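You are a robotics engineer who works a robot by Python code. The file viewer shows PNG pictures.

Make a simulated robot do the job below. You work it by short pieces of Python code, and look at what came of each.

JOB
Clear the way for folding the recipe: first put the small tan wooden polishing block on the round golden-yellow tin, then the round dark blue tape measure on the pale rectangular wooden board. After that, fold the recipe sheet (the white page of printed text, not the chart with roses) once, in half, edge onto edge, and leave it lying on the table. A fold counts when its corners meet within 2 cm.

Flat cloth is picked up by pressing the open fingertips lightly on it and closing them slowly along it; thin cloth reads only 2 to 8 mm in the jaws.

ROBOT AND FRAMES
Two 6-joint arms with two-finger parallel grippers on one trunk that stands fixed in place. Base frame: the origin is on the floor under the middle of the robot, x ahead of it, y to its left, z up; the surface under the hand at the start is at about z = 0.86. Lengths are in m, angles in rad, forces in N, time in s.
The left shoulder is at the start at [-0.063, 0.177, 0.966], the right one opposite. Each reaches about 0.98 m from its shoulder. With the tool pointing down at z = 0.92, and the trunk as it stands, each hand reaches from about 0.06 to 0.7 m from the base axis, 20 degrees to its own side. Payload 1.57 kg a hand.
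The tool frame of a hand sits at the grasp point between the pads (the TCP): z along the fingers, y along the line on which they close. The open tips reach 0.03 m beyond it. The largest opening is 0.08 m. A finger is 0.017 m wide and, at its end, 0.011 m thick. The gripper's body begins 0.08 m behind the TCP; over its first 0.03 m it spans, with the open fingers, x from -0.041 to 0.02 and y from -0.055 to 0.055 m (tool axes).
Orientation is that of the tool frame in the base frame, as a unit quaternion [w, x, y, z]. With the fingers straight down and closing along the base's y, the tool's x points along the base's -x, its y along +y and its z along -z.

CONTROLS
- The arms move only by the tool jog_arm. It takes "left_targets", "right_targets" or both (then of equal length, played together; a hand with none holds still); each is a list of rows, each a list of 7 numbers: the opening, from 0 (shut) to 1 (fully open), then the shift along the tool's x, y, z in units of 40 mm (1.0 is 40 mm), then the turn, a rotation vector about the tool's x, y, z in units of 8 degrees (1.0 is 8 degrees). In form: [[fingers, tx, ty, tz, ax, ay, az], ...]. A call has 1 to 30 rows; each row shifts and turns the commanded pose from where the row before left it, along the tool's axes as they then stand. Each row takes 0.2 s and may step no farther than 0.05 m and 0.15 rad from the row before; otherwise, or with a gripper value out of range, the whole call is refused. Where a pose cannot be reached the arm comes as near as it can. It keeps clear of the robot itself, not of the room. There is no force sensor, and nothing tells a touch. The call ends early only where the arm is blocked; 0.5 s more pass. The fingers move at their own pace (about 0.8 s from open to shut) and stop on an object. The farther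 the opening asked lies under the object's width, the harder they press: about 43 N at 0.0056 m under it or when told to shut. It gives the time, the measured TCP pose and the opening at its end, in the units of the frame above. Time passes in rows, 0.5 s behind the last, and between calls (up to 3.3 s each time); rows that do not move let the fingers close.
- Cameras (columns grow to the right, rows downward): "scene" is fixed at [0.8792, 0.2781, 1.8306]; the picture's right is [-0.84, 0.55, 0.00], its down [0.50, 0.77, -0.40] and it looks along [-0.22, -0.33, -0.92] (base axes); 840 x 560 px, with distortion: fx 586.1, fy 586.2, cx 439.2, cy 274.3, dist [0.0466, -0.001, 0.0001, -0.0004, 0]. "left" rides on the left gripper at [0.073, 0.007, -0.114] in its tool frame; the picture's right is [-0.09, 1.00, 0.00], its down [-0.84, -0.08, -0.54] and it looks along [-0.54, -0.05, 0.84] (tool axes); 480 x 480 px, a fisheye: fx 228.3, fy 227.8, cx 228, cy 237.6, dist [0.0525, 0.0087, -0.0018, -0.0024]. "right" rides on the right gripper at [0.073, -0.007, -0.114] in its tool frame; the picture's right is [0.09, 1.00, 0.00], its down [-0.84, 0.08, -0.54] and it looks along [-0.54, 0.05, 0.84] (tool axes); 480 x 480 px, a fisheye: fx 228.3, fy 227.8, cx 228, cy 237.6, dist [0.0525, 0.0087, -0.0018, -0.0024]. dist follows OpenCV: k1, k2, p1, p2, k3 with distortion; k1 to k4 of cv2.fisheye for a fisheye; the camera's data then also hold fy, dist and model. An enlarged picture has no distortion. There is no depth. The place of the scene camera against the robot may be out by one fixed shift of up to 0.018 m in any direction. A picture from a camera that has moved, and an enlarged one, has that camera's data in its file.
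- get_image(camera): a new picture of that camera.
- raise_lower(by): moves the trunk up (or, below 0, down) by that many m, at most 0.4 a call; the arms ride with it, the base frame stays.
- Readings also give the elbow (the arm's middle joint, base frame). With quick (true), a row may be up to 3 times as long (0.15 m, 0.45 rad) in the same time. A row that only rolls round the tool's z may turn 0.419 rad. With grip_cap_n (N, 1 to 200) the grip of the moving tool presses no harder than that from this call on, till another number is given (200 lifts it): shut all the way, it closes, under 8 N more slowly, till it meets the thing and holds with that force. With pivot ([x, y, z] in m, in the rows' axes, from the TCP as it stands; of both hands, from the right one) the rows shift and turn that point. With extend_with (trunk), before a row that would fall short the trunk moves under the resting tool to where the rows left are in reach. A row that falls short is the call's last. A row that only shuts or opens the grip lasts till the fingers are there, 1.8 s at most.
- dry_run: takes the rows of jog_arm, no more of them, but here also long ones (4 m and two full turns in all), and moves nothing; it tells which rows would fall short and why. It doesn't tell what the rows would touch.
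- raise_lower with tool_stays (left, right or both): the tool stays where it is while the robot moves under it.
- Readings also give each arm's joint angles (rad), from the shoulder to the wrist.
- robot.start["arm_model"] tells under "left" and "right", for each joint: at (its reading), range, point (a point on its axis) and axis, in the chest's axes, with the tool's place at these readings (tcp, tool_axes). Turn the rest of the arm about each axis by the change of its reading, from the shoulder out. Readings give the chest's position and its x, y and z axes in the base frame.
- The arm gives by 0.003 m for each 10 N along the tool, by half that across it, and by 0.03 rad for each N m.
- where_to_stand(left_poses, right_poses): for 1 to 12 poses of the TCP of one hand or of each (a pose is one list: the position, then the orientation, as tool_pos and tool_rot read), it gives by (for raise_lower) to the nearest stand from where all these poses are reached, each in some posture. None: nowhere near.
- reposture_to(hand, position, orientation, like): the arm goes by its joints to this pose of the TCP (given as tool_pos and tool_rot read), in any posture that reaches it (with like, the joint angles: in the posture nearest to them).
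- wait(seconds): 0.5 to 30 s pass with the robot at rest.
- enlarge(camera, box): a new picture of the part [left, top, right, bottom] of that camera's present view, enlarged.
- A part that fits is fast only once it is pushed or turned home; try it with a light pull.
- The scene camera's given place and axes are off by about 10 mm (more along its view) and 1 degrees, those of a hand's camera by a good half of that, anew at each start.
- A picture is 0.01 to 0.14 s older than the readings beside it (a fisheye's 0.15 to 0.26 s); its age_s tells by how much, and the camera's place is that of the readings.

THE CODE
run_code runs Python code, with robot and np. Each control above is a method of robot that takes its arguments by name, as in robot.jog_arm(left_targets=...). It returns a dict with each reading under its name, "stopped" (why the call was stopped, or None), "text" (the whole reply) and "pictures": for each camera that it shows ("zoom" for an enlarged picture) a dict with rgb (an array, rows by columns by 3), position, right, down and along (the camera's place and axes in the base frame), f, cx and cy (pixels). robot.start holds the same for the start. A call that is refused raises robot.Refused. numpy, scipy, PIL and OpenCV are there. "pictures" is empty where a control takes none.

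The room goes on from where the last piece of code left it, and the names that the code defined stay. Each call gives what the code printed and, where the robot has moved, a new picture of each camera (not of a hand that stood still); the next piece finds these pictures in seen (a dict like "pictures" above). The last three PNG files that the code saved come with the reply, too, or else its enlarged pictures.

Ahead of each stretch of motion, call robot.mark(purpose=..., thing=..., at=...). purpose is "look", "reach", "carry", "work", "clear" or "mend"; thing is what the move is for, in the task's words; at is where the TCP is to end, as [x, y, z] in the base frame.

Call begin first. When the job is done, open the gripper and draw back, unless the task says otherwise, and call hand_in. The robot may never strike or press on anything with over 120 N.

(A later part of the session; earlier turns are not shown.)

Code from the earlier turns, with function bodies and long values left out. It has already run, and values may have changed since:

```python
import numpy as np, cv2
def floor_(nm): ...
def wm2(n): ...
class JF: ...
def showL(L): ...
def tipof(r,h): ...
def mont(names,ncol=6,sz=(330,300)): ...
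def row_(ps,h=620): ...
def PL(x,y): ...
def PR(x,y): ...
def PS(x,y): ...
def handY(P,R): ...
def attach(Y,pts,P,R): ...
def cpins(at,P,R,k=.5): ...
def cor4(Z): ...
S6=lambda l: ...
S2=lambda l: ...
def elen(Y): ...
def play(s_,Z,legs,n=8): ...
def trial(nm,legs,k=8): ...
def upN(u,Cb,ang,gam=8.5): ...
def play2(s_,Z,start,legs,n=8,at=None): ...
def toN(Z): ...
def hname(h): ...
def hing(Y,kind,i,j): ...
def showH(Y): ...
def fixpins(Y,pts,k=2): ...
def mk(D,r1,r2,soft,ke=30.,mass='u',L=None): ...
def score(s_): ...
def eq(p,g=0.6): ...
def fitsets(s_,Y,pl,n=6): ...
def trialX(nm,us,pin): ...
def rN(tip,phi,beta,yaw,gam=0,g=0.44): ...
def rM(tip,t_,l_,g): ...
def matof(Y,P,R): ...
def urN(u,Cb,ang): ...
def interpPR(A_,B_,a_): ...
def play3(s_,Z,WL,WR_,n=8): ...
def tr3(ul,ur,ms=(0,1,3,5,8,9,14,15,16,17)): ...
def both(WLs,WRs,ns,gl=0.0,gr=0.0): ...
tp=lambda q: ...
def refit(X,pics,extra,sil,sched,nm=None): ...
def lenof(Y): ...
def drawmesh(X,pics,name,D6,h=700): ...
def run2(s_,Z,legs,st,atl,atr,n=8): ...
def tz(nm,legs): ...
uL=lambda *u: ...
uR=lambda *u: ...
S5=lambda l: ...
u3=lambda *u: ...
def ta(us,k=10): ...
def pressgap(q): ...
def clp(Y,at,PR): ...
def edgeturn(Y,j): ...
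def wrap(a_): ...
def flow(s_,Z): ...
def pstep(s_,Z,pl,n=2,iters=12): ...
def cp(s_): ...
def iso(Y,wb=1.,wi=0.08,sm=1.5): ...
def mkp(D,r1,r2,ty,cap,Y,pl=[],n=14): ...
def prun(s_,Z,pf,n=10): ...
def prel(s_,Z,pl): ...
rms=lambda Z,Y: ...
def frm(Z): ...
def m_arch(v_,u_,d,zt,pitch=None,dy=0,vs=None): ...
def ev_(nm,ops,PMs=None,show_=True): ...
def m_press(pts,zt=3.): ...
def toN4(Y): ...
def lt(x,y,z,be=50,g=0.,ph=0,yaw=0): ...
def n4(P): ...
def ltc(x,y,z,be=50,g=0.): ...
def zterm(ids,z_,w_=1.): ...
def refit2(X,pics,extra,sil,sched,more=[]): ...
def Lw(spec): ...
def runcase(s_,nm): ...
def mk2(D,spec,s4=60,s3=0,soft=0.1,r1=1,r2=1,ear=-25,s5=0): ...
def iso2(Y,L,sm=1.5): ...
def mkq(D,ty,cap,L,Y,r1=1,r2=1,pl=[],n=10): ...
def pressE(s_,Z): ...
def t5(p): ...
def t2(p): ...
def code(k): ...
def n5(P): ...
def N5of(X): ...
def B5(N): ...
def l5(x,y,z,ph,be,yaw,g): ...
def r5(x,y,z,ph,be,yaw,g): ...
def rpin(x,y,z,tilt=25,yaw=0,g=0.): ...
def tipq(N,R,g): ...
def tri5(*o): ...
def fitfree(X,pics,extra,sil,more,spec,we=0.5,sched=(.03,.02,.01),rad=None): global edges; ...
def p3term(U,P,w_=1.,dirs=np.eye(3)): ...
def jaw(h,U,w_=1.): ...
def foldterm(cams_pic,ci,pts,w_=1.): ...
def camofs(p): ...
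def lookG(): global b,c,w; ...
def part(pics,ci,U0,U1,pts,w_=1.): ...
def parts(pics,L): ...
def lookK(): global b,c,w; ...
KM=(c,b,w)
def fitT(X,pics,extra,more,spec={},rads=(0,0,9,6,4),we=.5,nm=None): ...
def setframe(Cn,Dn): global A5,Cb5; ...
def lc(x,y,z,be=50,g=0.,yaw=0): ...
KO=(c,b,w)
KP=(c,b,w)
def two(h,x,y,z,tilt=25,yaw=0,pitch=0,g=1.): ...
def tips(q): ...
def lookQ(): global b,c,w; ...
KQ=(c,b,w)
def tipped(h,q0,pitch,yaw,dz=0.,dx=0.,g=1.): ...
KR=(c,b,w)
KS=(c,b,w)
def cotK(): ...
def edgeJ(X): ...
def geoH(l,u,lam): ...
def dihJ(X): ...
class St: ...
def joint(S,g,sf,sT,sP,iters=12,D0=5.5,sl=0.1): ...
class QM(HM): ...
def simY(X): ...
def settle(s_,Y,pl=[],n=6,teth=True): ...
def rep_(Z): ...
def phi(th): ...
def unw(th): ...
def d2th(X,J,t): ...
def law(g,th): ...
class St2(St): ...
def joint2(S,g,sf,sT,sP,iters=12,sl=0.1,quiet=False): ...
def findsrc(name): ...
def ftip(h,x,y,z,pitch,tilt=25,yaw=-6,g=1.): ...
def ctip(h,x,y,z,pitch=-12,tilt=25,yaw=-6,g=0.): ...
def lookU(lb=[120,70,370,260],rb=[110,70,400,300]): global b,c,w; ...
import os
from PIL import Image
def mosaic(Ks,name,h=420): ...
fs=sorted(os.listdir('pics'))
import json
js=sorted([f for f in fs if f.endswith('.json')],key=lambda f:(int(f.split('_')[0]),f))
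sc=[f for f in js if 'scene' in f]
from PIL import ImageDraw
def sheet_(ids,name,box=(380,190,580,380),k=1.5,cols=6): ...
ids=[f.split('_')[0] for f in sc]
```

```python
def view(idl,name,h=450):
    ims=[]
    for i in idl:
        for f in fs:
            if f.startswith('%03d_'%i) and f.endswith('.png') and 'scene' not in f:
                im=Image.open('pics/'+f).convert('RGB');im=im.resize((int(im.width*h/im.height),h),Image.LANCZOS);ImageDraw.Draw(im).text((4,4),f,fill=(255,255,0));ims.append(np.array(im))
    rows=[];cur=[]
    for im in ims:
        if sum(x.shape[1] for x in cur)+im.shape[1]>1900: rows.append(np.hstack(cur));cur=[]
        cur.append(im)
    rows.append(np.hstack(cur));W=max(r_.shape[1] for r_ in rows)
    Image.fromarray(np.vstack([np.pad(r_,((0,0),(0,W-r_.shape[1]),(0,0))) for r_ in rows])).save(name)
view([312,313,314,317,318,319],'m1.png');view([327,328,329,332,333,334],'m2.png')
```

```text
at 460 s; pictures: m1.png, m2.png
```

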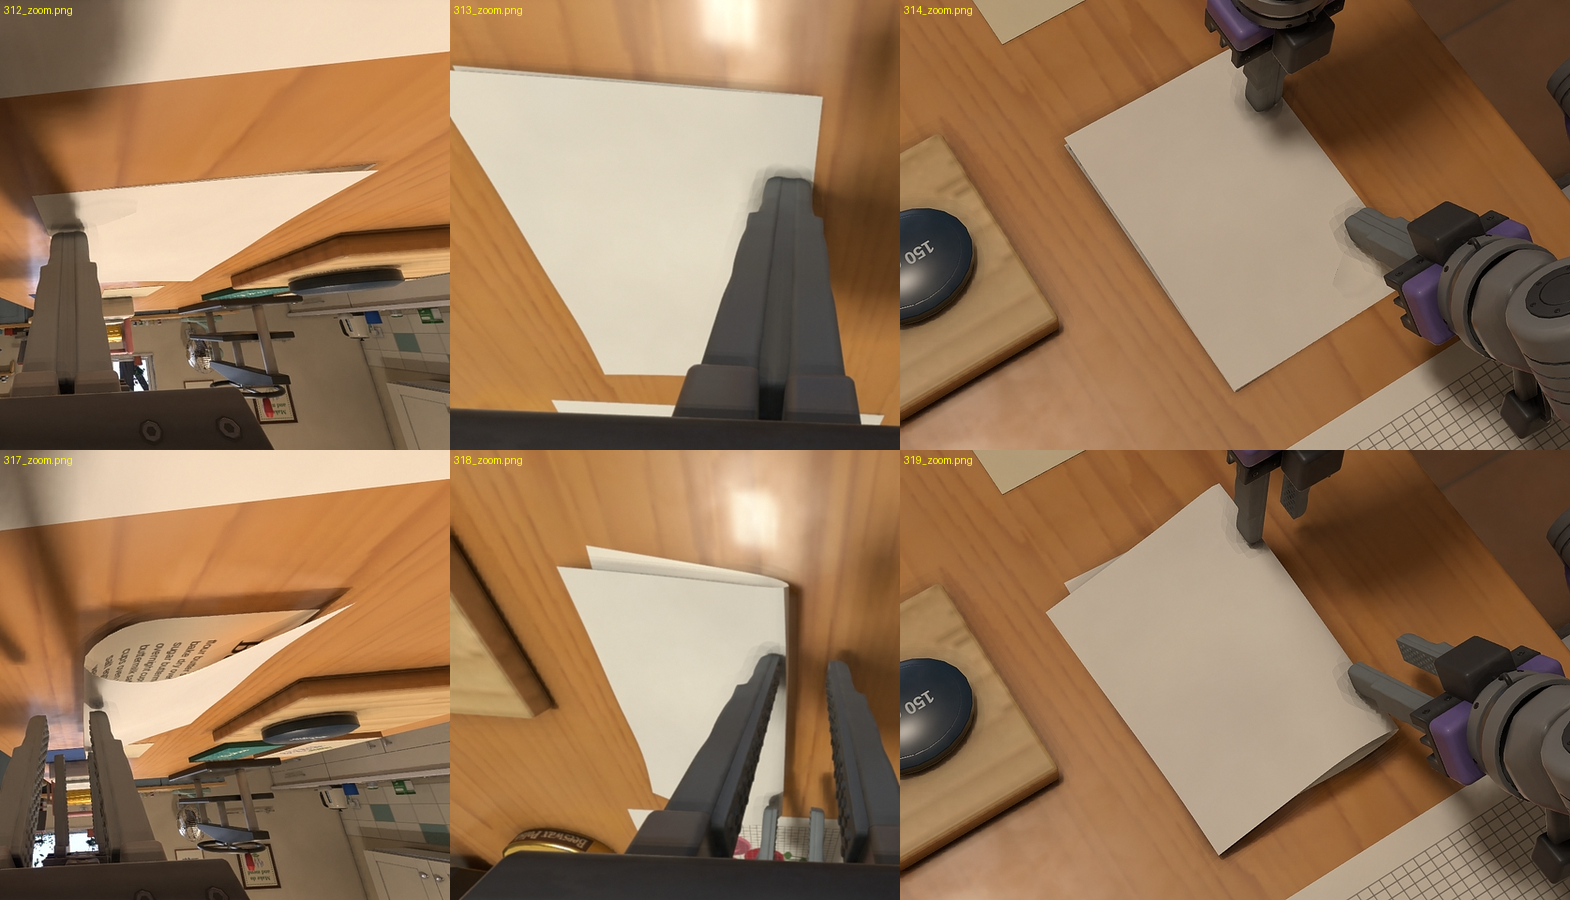

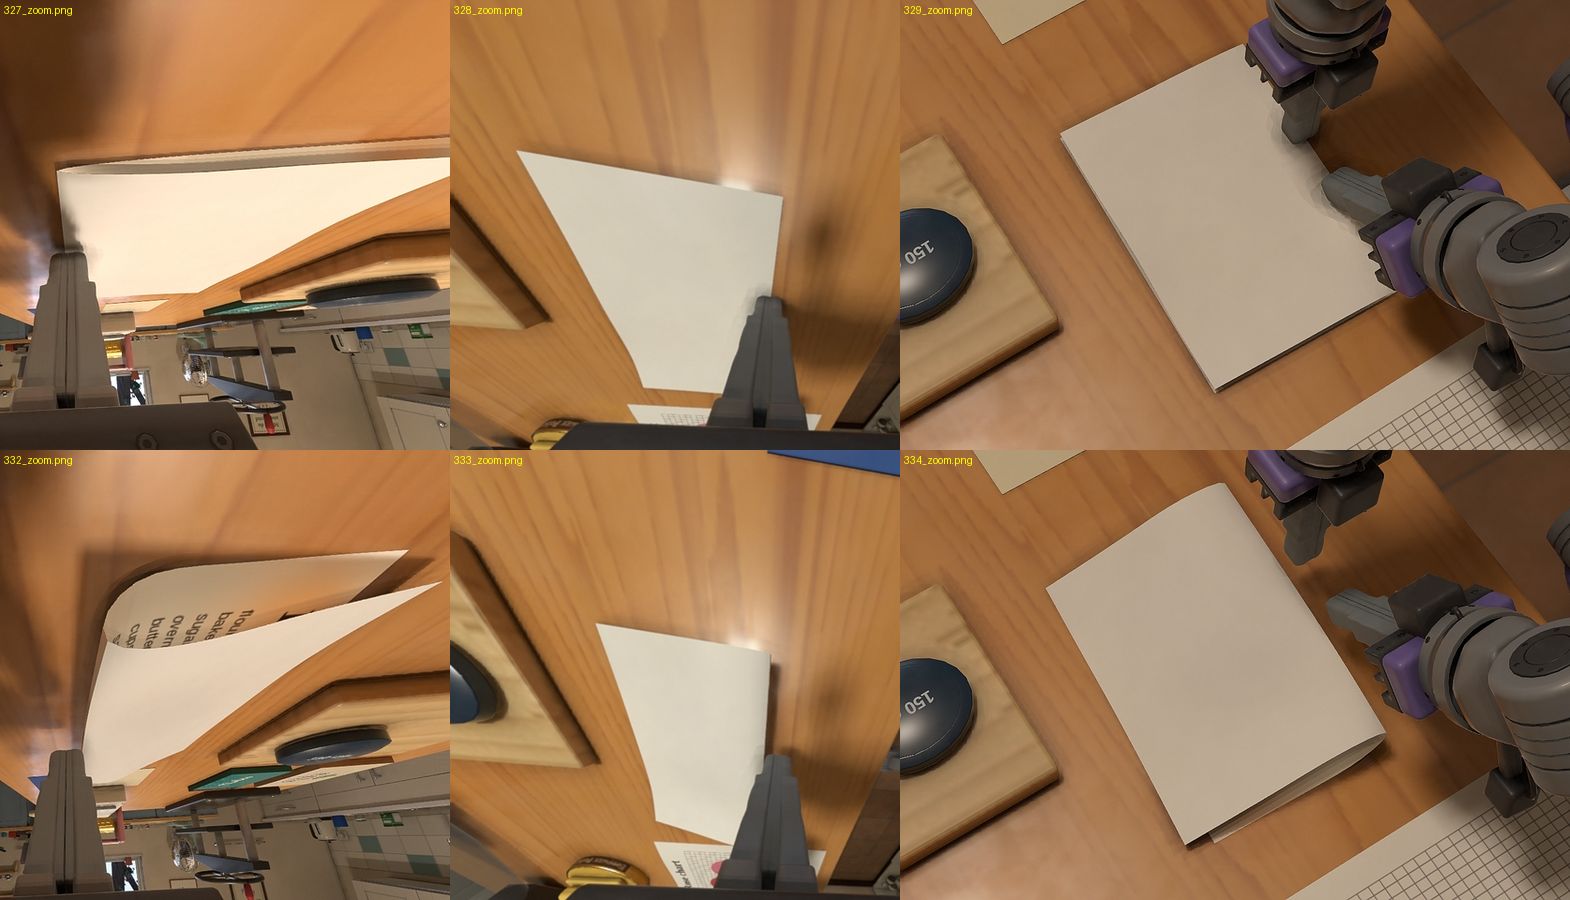

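```python
sheet_(ids[46:94],'m1.png',box=(380,160,640,380),k=0.9,cols=8)
sheet_(ids[94:150],'m2.png',box=(380,160,640,380),k=0.9,cols=8)
```

```text
at 460 s; pictures: m1.png, m2.png
```

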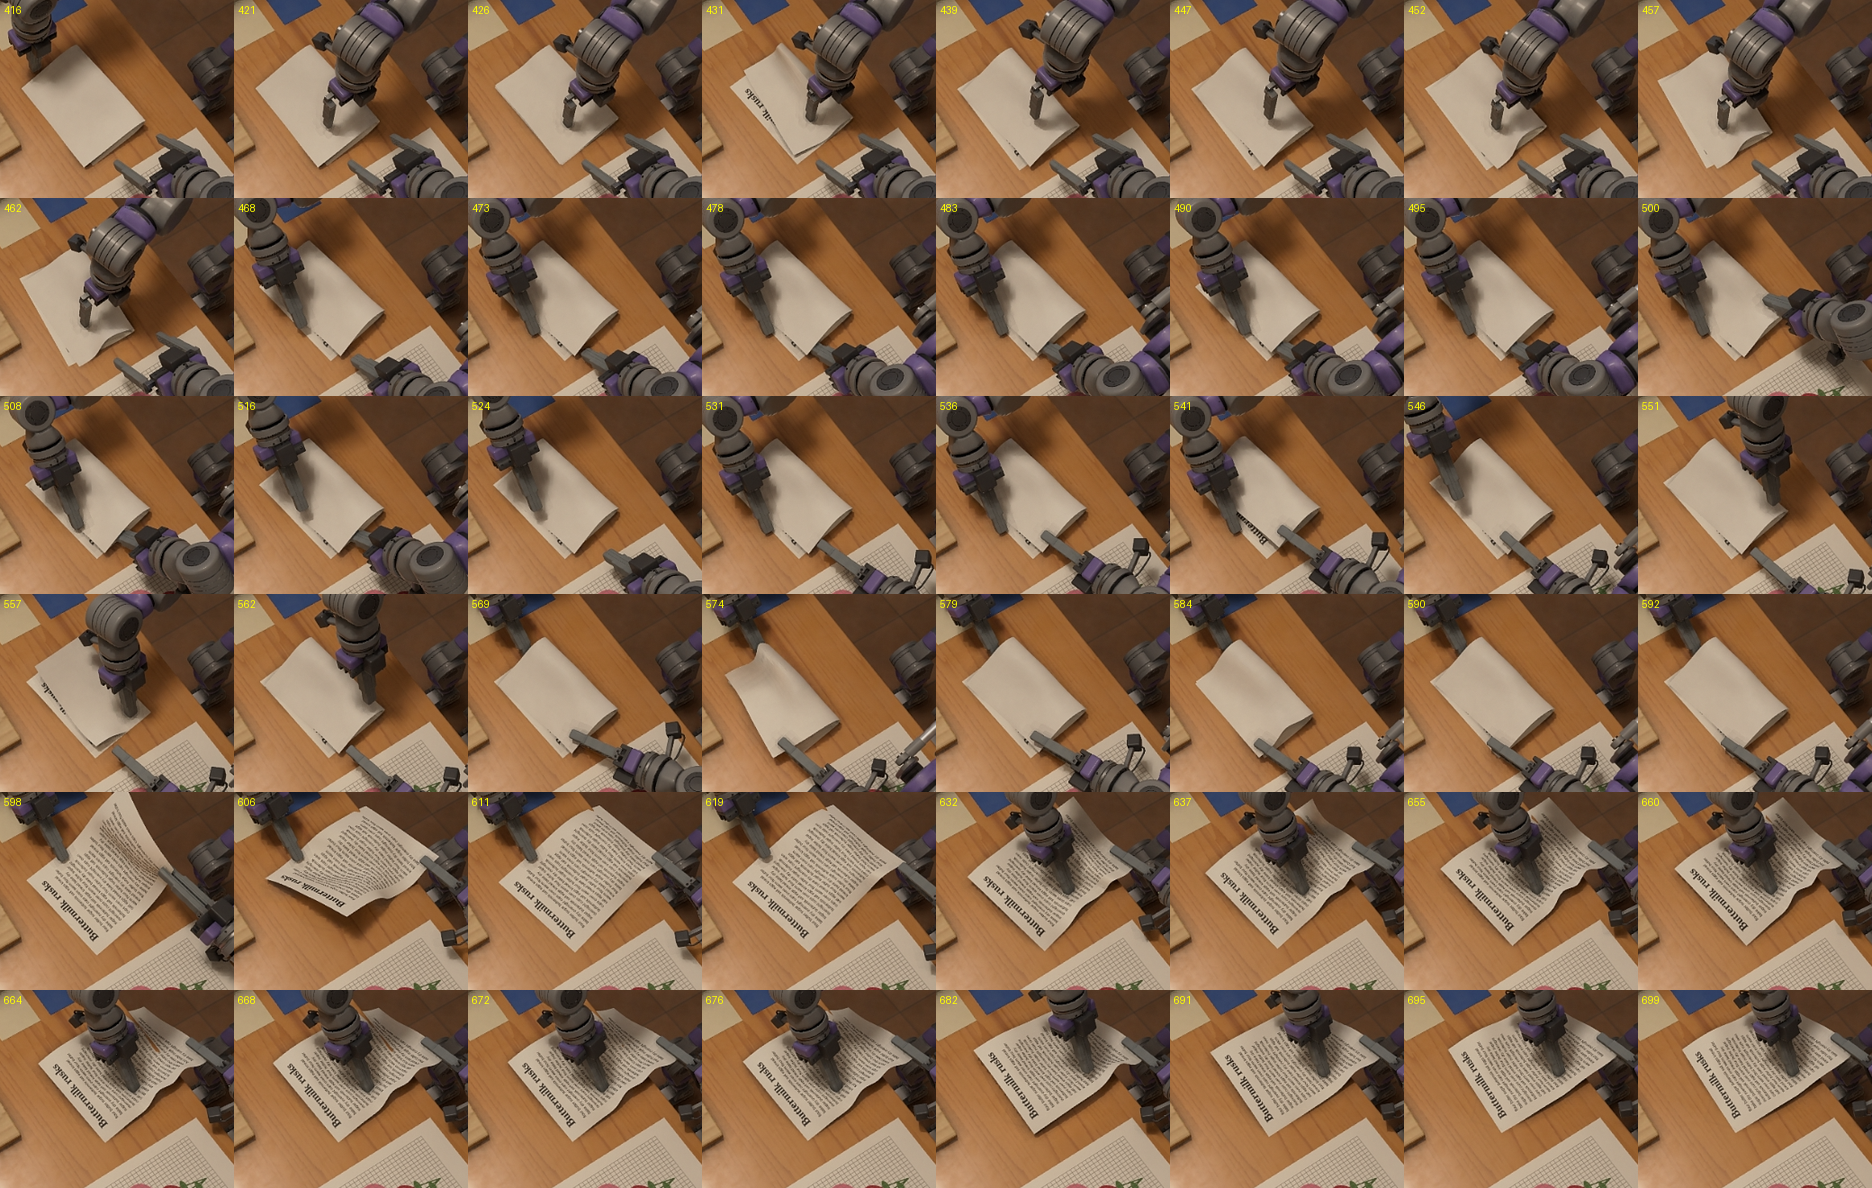

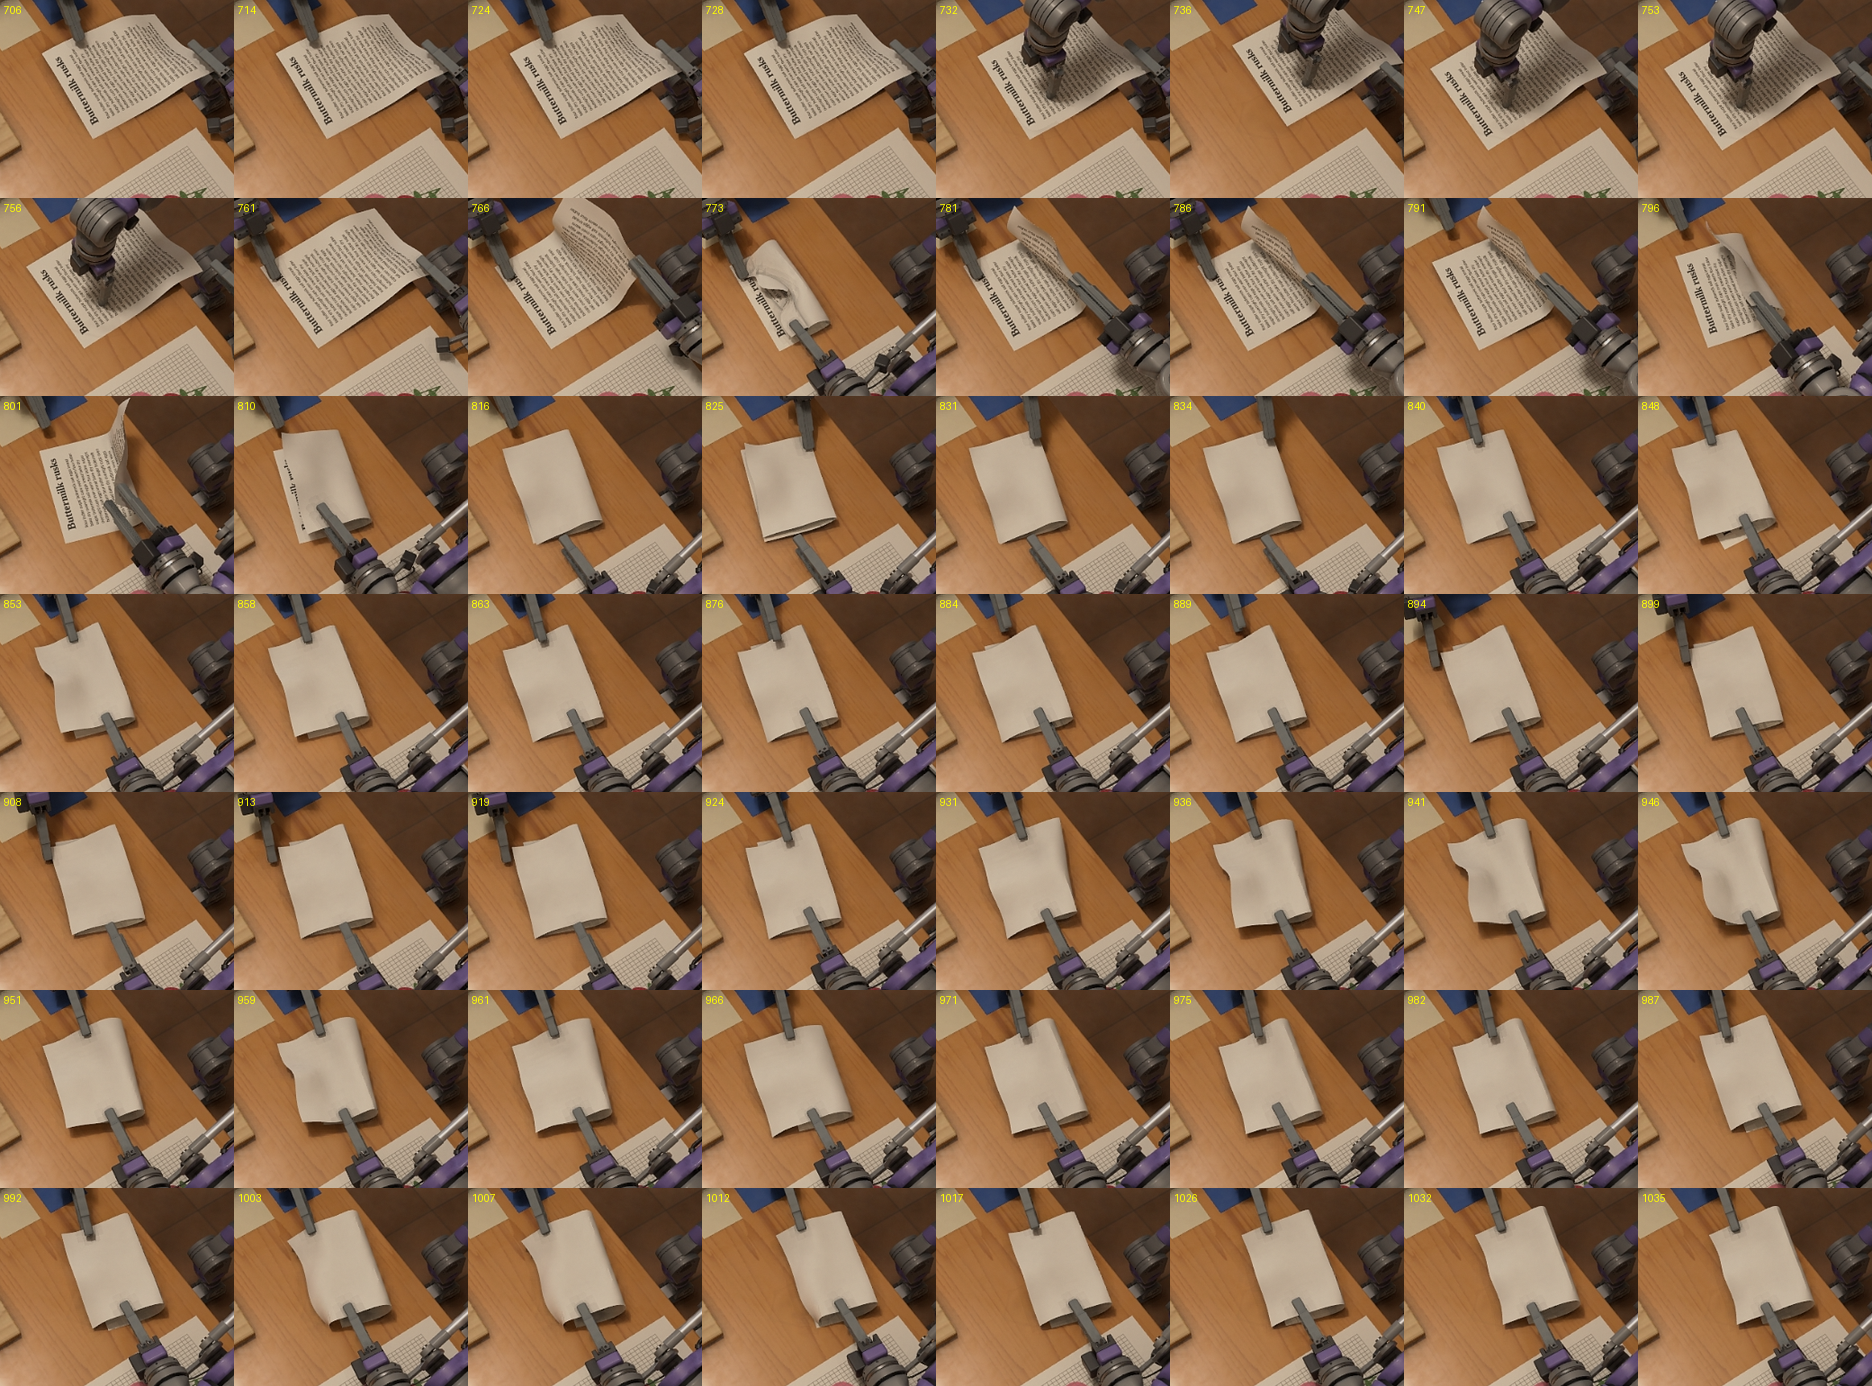

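```python
view([423,424,425,428,429,430,433,434,436,437,438],'m1.png',h=420)
view(list(range(608,611))+list(range(613,619))+list(range(621,626)),'m2.png',h=420)
```

```text
at 460 s; pictures: m1.png, m2.png
```

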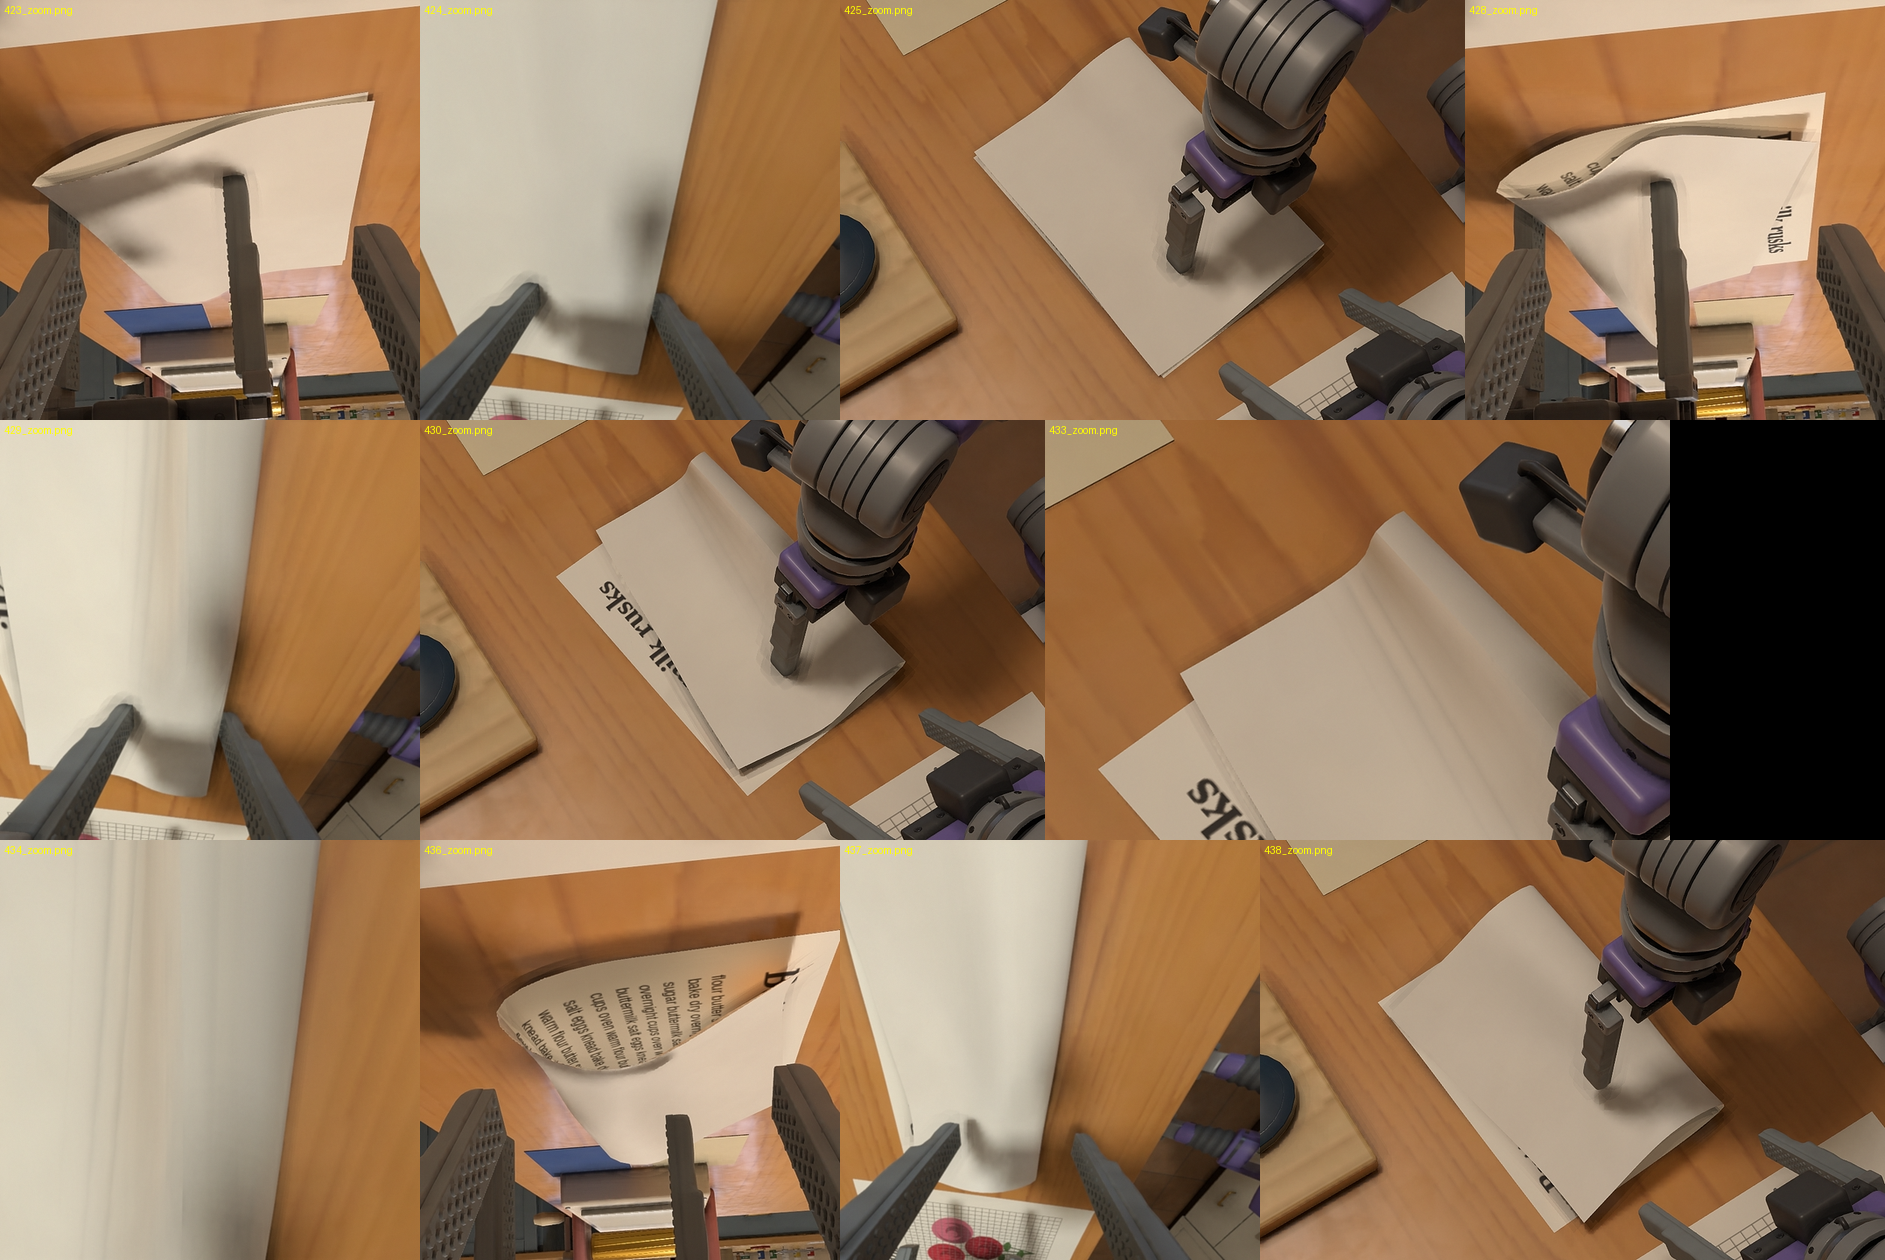

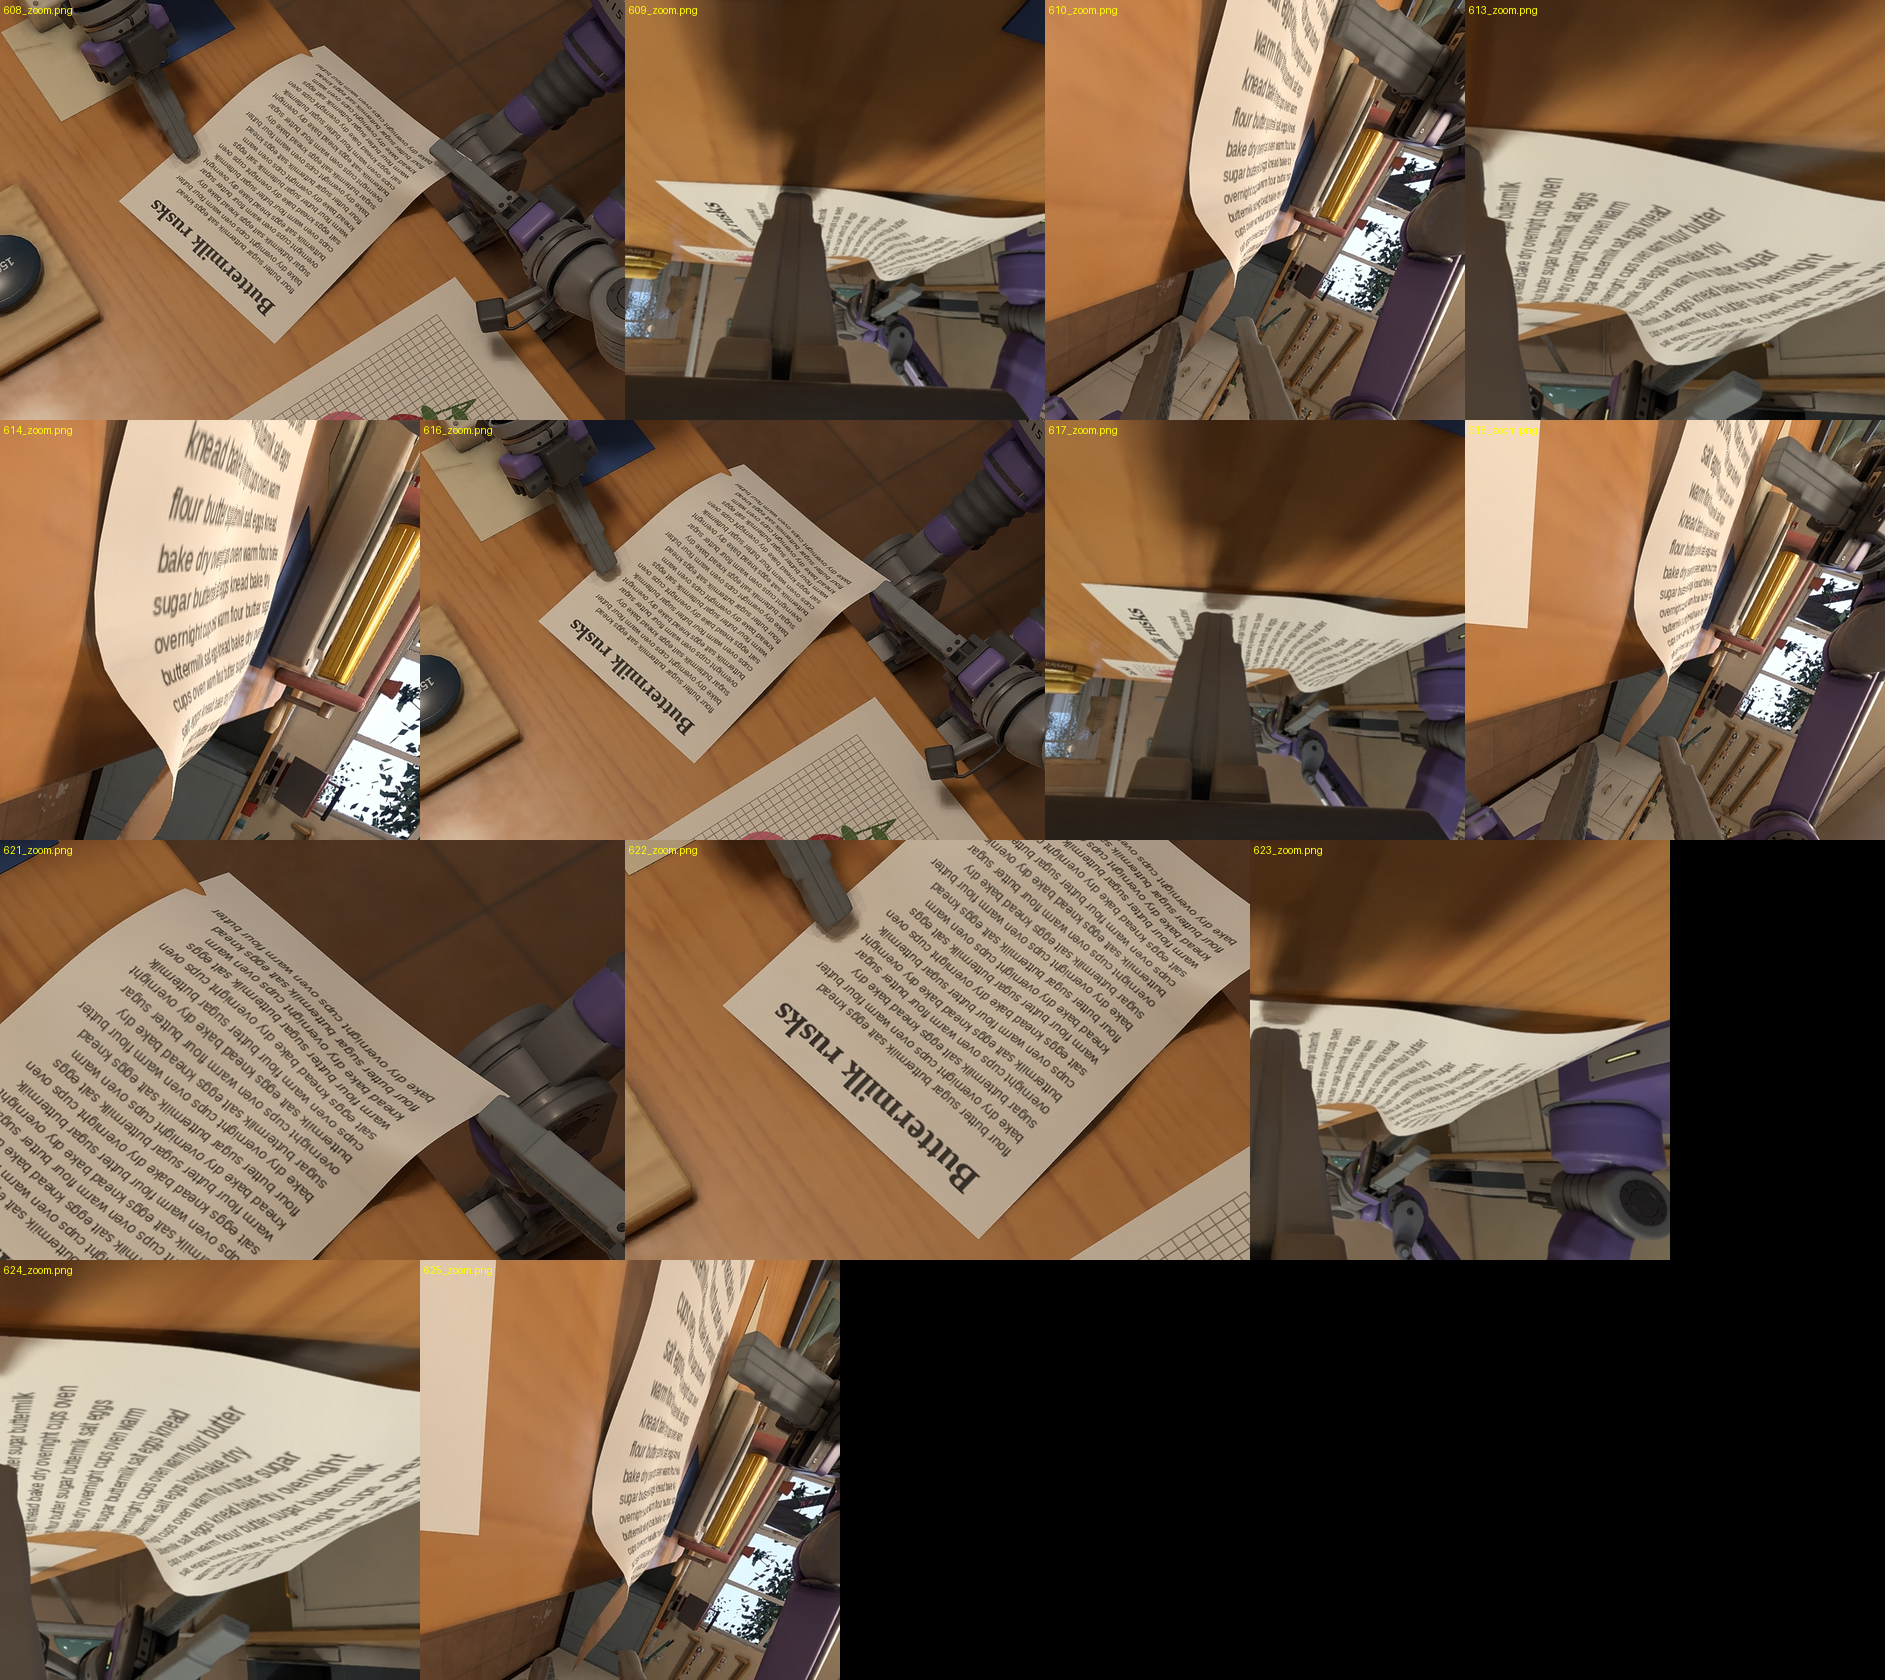

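```python
sheet_(ids[150:],'m1.png',box=(380,160,640,380),k=0.9,cols=8)
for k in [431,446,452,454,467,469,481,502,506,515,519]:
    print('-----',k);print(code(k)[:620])
```

```text
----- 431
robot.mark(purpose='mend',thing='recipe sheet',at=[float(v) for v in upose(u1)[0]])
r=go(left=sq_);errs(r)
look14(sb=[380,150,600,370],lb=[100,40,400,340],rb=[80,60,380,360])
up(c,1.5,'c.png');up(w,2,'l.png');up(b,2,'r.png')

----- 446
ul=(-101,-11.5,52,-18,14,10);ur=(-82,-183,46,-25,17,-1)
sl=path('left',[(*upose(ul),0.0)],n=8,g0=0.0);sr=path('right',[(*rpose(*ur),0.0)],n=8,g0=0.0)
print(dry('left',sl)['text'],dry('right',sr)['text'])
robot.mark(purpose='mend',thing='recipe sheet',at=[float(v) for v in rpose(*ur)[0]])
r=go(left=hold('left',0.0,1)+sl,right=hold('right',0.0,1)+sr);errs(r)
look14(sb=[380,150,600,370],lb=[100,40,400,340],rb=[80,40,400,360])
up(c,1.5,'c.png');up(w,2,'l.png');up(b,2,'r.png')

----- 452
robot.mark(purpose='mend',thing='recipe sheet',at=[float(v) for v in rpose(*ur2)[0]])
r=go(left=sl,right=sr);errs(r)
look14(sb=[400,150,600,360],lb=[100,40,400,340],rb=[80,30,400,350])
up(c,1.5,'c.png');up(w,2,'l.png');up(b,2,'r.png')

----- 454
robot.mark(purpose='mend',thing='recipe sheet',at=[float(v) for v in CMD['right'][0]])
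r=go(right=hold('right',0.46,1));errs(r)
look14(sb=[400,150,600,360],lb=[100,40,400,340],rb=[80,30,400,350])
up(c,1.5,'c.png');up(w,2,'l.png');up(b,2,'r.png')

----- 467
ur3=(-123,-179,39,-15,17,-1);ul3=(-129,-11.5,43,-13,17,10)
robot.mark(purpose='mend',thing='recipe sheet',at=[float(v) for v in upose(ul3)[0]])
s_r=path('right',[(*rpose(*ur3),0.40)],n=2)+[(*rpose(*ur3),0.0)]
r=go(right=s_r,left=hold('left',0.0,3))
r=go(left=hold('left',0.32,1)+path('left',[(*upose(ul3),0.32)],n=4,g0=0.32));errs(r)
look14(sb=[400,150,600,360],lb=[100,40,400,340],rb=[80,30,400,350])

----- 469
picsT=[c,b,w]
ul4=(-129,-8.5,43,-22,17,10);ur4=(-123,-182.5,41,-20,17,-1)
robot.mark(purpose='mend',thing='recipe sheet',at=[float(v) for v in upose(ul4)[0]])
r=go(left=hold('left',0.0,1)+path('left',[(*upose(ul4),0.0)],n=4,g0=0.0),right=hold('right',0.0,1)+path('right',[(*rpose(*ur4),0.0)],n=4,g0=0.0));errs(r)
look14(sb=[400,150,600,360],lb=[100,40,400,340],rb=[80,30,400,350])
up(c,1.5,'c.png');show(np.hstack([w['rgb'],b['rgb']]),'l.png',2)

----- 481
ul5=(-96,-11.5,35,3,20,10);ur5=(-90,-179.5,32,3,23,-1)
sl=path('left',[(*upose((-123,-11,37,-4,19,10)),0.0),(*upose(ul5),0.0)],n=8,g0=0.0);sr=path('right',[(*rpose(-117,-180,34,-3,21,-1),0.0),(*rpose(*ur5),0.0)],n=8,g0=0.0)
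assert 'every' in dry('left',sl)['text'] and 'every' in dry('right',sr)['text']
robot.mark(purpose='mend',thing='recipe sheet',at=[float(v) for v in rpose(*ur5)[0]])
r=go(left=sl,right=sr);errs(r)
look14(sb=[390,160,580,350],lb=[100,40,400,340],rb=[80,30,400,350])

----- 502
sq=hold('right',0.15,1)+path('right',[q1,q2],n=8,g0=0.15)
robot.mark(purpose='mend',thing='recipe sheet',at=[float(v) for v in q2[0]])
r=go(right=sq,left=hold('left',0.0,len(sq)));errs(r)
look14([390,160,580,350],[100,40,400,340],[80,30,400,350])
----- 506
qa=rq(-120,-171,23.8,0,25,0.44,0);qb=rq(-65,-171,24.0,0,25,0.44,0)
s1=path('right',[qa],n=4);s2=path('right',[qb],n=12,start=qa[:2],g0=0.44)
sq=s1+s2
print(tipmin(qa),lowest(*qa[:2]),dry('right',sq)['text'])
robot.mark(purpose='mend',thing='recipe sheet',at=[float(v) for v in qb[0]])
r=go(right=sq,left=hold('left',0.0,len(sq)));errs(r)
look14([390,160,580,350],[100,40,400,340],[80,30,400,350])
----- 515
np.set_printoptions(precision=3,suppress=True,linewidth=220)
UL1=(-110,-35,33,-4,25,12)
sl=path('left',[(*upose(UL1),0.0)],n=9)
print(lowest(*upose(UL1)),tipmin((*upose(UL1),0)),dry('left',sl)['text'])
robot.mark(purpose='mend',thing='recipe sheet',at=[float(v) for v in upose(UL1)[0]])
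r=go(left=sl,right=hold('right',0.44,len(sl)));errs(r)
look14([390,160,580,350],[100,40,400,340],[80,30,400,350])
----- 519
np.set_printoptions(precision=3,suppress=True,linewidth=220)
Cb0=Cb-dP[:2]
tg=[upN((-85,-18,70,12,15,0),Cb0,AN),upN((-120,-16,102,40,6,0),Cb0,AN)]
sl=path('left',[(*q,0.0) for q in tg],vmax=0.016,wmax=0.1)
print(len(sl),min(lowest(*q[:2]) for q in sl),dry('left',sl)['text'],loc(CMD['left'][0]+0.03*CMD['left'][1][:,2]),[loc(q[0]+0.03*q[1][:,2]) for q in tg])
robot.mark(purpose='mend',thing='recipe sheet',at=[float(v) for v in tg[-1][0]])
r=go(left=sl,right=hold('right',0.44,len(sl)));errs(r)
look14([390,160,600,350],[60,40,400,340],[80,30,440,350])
at 460 s; pictures: m1.png
```

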